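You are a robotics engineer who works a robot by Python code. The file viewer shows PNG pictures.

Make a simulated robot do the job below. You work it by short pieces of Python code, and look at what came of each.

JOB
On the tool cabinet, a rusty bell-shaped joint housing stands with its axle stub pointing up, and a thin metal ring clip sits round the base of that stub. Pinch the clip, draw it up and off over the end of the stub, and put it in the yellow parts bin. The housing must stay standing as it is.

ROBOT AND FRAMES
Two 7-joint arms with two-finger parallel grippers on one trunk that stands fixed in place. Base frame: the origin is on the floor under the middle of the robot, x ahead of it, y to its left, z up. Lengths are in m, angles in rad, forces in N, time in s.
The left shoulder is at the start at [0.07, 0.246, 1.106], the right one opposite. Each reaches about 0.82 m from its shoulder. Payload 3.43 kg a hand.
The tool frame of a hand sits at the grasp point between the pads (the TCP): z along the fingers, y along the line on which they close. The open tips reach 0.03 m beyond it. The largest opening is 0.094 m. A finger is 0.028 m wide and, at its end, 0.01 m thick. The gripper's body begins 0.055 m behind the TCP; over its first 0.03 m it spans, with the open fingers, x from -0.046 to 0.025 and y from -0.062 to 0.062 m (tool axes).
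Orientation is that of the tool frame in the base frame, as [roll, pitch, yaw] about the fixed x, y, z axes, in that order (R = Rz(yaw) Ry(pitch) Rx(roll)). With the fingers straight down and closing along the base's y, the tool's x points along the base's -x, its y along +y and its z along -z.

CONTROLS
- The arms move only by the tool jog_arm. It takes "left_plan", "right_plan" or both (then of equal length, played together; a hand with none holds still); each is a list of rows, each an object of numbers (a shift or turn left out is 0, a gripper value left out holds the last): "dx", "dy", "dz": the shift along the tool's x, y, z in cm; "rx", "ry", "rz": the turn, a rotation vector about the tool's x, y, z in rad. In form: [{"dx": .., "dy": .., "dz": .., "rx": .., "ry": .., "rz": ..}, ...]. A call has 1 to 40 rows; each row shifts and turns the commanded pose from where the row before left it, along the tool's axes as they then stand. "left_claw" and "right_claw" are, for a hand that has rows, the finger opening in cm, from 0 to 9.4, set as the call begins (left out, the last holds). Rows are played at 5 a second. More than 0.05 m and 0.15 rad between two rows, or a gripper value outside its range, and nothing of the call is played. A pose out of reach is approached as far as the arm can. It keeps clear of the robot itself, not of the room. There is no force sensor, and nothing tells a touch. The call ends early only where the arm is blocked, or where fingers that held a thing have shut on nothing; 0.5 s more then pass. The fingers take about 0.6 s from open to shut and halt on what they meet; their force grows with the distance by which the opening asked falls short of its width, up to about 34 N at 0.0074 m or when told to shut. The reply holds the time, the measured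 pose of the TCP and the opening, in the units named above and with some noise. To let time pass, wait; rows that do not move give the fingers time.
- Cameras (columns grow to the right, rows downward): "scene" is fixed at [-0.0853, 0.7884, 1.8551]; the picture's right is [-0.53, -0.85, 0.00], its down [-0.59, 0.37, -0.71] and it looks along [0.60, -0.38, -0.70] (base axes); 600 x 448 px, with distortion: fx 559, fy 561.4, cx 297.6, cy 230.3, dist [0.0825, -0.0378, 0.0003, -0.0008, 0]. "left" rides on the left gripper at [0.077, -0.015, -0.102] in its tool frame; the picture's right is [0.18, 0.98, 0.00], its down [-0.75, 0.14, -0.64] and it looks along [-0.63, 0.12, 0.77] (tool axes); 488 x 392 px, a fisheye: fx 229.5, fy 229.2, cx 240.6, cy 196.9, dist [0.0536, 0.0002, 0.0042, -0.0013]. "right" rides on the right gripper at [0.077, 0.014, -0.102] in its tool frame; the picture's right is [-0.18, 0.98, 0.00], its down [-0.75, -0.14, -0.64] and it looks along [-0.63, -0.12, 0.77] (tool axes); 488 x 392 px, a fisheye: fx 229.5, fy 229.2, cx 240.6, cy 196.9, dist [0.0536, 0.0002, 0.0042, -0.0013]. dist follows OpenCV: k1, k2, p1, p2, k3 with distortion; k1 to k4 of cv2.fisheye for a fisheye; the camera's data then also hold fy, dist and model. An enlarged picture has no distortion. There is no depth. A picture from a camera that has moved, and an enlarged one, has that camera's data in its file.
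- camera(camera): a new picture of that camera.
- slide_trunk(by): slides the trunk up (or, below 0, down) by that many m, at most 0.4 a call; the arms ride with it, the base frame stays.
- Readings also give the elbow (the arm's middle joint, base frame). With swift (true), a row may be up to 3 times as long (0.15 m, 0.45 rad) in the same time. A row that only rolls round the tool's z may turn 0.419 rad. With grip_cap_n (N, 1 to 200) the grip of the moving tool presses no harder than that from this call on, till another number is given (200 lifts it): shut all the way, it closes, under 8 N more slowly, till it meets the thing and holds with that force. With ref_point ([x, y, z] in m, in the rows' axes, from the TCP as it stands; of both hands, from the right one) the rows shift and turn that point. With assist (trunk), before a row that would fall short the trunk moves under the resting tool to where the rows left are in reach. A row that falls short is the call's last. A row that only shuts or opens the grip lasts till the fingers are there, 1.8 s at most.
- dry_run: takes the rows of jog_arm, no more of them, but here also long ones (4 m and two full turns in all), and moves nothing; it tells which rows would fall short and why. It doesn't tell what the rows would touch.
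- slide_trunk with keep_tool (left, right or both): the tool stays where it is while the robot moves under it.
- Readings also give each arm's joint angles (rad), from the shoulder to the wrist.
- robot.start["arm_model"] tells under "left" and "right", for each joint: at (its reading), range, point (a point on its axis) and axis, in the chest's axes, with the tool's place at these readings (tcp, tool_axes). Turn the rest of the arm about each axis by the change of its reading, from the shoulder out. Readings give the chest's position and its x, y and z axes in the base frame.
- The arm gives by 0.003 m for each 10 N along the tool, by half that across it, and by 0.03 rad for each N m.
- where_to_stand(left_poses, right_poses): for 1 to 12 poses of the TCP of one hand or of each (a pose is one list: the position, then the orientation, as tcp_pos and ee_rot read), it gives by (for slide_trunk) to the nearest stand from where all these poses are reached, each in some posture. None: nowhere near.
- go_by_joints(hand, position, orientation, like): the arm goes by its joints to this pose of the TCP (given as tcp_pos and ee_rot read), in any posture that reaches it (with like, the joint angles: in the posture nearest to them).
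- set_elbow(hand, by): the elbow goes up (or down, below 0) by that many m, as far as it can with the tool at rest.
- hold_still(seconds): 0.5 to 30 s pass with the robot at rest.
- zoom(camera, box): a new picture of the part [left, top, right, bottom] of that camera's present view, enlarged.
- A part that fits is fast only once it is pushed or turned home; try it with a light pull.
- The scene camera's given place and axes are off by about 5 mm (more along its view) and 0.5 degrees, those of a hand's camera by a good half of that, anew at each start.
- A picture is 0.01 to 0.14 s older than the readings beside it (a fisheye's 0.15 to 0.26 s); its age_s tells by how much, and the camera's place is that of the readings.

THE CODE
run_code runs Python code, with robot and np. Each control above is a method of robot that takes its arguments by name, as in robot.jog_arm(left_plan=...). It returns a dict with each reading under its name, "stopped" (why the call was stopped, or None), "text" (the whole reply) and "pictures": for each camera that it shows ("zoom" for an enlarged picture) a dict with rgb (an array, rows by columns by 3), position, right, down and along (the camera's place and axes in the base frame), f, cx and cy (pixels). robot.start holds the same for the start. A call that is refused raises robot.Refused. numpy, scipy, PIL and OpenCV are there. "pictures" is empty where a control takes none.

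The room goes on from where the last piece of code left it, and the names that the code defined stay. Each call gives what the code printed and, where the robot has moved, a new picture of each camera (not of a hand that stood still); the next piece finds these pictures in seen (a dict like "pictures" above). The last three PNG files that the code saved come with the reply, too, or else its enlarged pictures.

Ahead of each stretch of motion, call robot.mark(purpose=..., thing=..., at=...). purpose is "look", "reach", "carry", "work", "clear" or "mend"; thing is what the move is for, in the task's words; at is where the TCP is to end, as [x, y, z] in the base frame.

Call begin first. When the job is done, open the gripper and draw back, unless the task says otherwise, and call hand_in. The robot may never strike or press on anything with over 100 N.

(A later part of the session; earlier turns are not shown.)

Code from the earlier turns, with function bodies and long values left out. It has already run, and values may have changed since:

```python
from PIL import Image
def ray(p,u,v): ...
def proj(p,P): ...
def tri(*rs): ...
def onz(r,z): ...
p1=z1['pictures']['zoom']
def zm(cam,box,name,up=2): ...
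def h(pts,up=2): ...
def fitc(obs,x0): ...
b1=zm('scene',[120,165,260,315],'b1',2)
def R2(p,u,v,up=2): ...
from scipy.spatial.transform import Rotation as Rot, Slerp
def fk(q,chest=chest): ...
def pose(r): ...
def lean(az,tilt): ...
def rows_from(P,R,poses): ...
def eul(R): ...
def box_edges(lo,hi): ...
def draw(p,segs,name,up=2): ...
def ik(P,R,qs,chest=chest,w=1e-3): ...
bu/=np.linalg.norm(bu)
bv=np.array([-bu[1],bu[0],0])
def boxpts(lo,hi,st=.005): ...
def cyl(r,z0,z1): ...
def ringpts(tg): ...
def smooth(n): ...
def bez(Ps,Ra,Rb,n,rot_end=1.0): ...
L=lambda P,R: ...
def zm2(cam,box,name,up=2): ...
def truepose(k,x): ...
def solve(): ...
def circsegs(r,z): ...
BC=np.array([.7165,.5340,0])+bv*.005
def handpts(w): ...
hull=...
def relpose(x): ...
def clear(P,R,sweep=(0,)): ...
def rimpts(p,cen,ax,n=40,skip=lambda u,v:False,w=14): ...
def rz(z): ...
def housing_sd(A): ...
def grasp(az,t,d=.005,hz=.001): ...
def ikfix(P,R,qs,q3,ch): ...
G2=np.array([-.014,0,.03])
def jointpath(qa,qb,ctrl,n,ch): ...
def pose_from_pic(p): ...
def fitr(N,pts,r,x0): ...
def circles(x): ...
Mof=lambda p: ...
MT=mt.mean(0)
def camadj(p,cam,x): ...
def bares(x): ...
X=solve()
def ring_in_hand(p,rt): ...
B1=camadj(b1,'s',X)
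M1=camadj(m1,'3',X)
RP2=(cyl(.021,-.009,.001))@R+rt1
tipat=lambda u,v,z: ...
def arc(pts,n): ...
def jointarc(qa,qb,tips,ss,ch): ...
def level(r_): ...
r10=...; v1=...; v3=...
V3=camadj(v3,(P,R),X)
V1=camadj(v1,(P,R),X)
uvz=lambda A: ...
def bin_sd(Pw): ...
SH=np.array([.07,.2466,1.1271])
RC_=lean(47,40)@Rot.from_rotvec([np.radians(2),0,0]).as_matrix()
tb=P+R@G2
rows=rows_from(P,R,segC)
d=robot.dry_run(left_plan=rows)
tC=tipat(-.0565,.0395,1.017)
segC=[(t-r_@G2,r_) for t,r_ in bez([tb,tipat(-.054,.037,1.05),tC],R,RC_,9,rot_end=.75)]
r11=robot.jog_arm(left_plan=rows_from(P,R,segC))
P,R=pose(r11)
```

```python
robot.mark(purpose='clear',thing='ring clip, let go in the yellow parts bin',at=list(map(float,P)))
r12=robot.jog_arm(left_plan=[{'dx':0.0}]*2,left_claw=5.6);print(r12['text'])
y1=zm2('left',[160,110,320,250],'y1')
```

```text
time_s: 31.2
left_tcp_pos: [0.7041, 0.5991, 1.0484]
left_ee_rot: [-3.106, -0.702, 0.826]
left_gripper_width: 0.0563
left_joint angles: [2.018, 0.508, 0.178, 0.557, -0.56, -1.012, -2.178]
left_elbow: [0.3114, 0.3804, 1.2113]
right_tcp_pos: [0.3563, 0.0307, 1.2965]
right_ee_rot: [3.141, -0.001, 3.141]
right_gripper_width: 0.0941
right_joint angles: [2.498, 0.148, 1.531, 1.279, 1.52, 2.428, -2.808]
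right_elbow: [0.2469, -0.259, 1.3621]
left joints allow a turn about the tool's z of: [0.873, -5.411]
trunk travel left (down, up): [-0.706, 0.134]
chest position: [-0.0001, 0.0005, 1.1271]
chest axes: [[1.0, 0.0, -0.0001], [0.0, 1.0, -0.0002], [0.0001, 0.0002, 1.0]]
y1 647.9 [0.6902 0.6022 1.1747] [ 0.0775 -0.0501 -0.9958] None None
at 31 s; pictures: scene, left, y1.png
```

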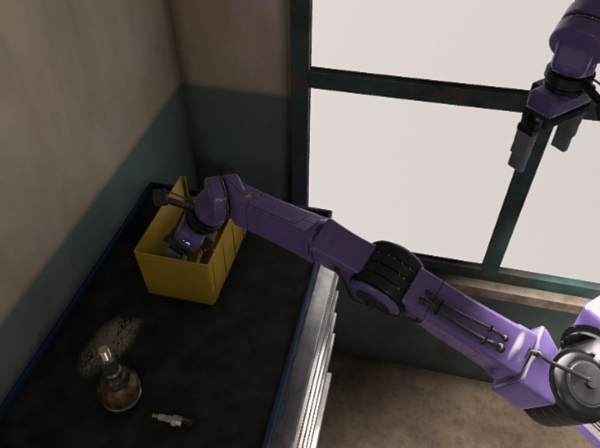

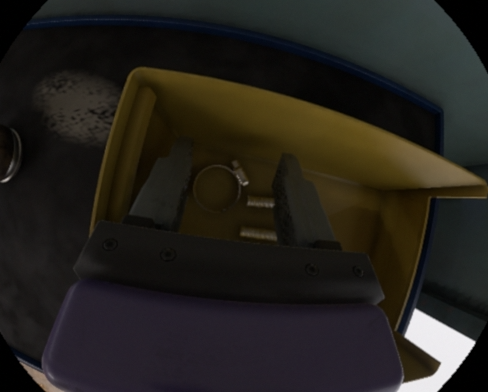

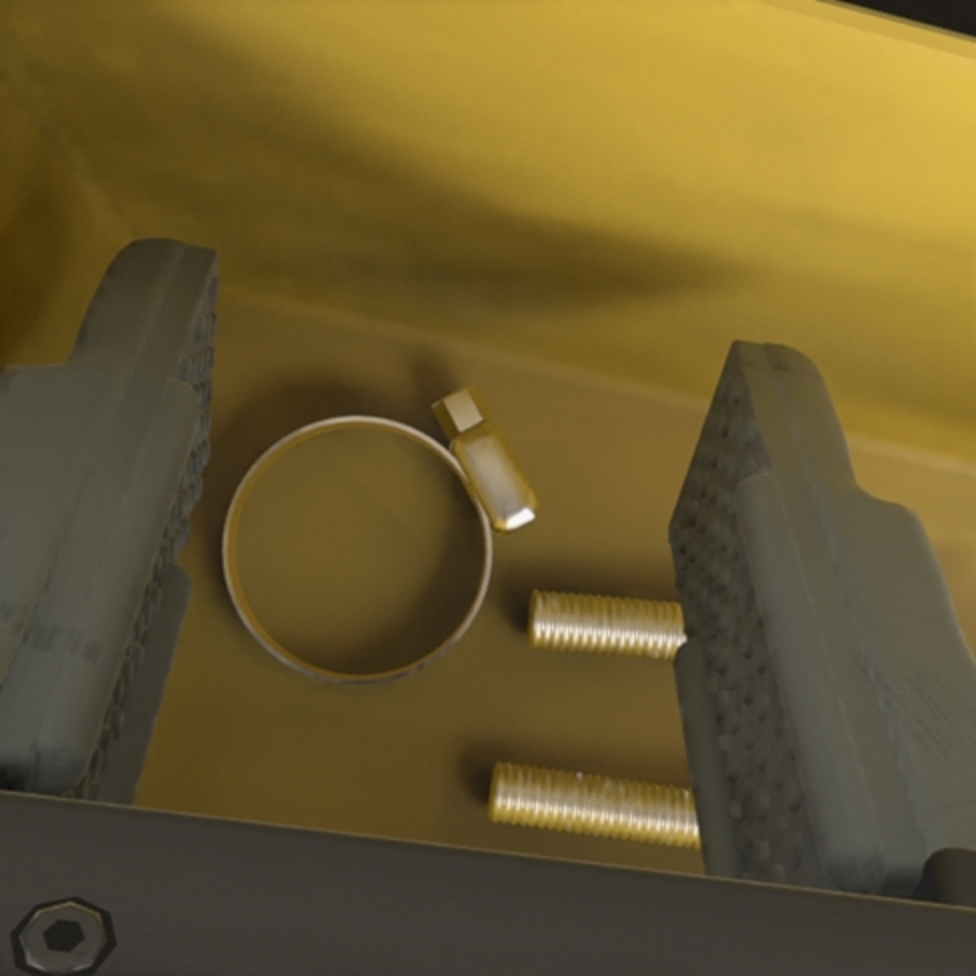

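```python
P,R=pose(r12);tb=P+R@G2
ALL=np.vstack([handpts(.057),hull])
tm=tipat(-.05,.015,1.105);te=tipat(-.05,-.09,1.19)
s1_=[(t-R@G2,R) for t,_ in bez([tb,tipat(-.052,.036,1.07),tm],R,R,6)]
s2_=[(t-R@G2,R) for t,_ in bez([tm,tipat(-.05,-.015,1.15),te],R,R,6)]
print([clear(*pp).min().round(4) for pp in s1_+s2_])
rows=rows_from(P,R,s1_+s2_)
d=robot.dry_run(left_plan=rows);print(d['text'])
if 'every row' in d['text'] and min(clear(*pp).min() for pp in s1_+s2_)>.005:
    robot.mark(purpose='clear',thing='yellow parts bin',at=list(map(float,s2_[-1][0])))
    r13=robot.jog_arm(left_plan=rows[:6]);print(r13['stopped'])
    y2=zm2('left',[150,105,370,270],'y2')
    if r13['stopped'] is None:
        r14=robot.jog_arm(left_plan=rows[6:],left_claw=9.4);print(r14['text'])
    y3=robot.zoom(camera='scene',box=[70,335,170,420])['pictures']['zoom']
    y4=robot.zoom(camera='scene',box=[120,165,260,315])['pictures']['zoom']
    Image.fromarray(np.vstack([np.hstack([p1['rgb'],y3['rgb']]),np.hstack([b1['rgb'],y4['rgb']])])).save('cmp.png')
    y5=zm2('left',[170,80,330,210],'y5')
```

```text
[np.float64(0.0042), np.float64(0.0054), np.float64(0.0078), np.float64(0.0174), np.float64(0.0234), np.float64(0.0296), np.float64(0.0384), np.float64(0.0522), np.float64(0.0688), np.float64(0.084), np.float64(0.0951), np.float64(0.1055)]
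every row is in reach
at 31 s; pictures: scene
```

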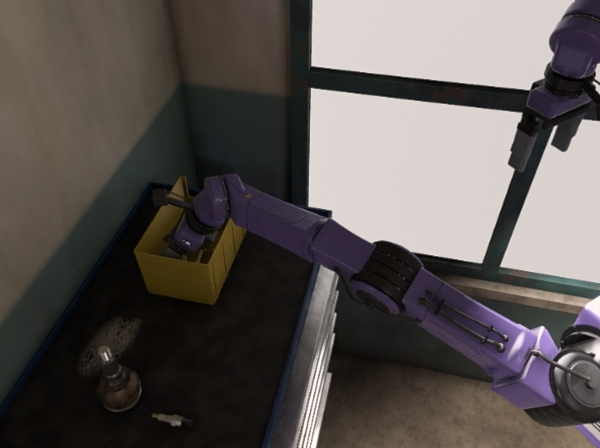

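```python
robot.mark(purpose='clear',thing='yellow parts bin',at=list(map(float,s2_[-1][0])))
r13=robot.jog_arm(left_plan=rows[:6]);print(r13['stopped'])
if r13['stopped'] is None:
    r14=robot.jog_arm(left_plan=rows[6:],left_claw=9.4);print(r14['text'])
y3=robot.zoom(camera='scene',box=[70,335,170,420])['pictures']['zoom']
y4=robot.zoom(camera='scene',box=[120,165,260,315])['pictures']['zoom']
Image.fromarray(np.vstack([np.hstack([p1['rgb'],y3['rgb']]),np.hstack([b1['rgb'],y4['rgb']])])).save('cmp.png')
y5=zm2('left',[170,70,330,200],'y5')
```

```text
None
time_s: 34.7
left_tcp_pos: [0.614, 0.5033, 1.224]
left_ee_rot: [-3.106, -0.704, 0.826]
left_gripper_width: 0.0938
left_joint angles: [2.731, 0.4, 0.028, 1.197, -0.586, -1.22, -1.92]
left_elbow: [0.2019, 0.3599, 1.3599]
right_tcp_pos: [0.3563, 0.0307, 1.2965]
right_ee_rot: [3.141, -0.002, 3.141]
right_gripper_width: 0.0941
right_joint angles: [2.498, 0.148, 1.531, 1.279, 1.52, 2.428, -2.808]
right_elbow: [0.2469, -0.259, 1.3621]
left joints allow a turn about the tool's z of: [1.222, -5.76]
trunk travel left (down, up): [-0.706, 0.134]
chest position: [0.0, 0.0006, 1.1271]
chest axes: [[1.0, 0.0, -0.0002], [0.0, 1.0, -0.0002], [0.0002, 0.0002, 1.0]]
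y5 614.2 [0.6002 0.507  1.3508] [ 0.0803 -0.0505 -0.9955] None None
at 35 s; pictures: scene, left, cmp.png, y5.png
```

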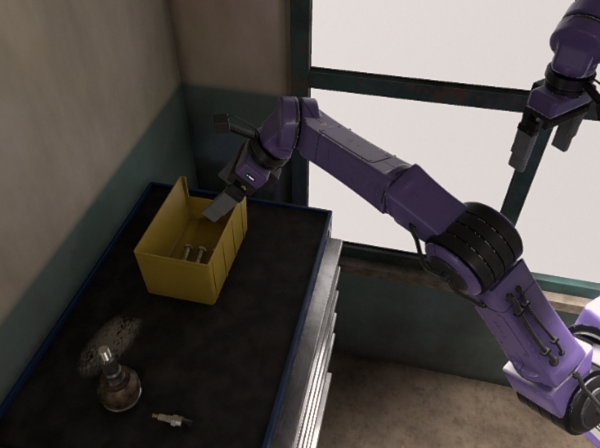

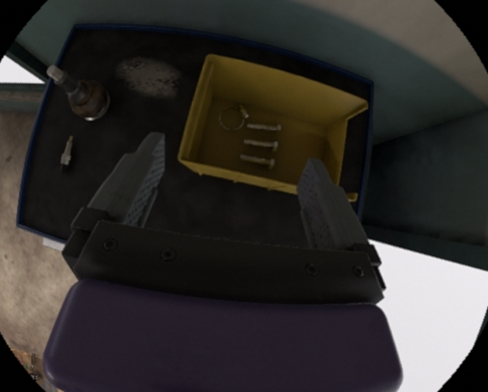

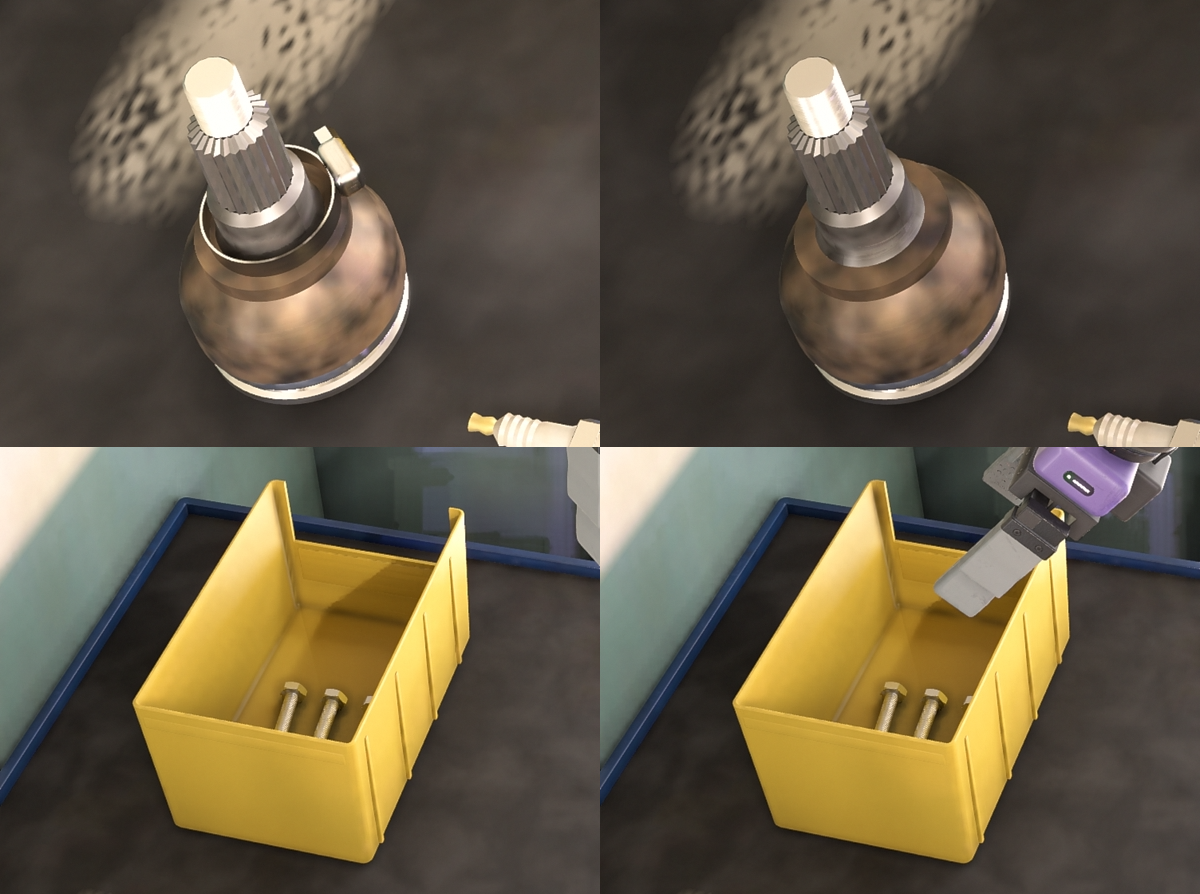

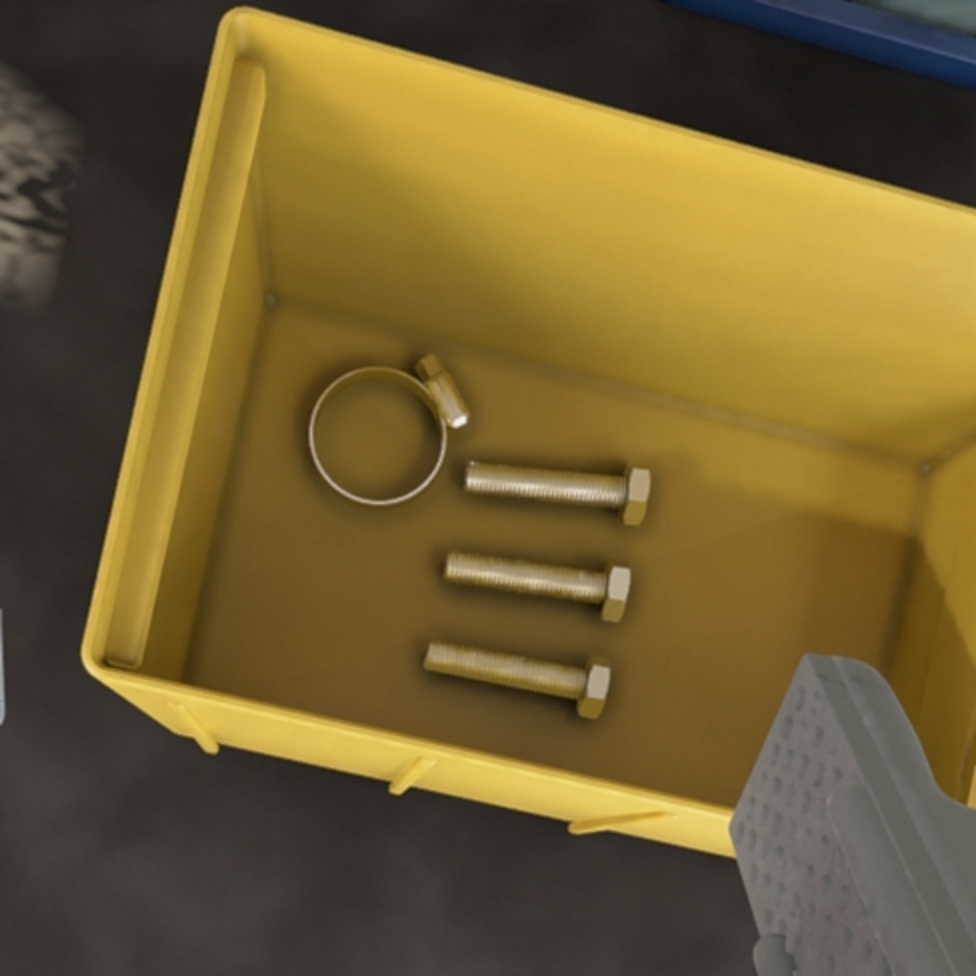

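Request:
hand_in()

```text
Handed in.
```

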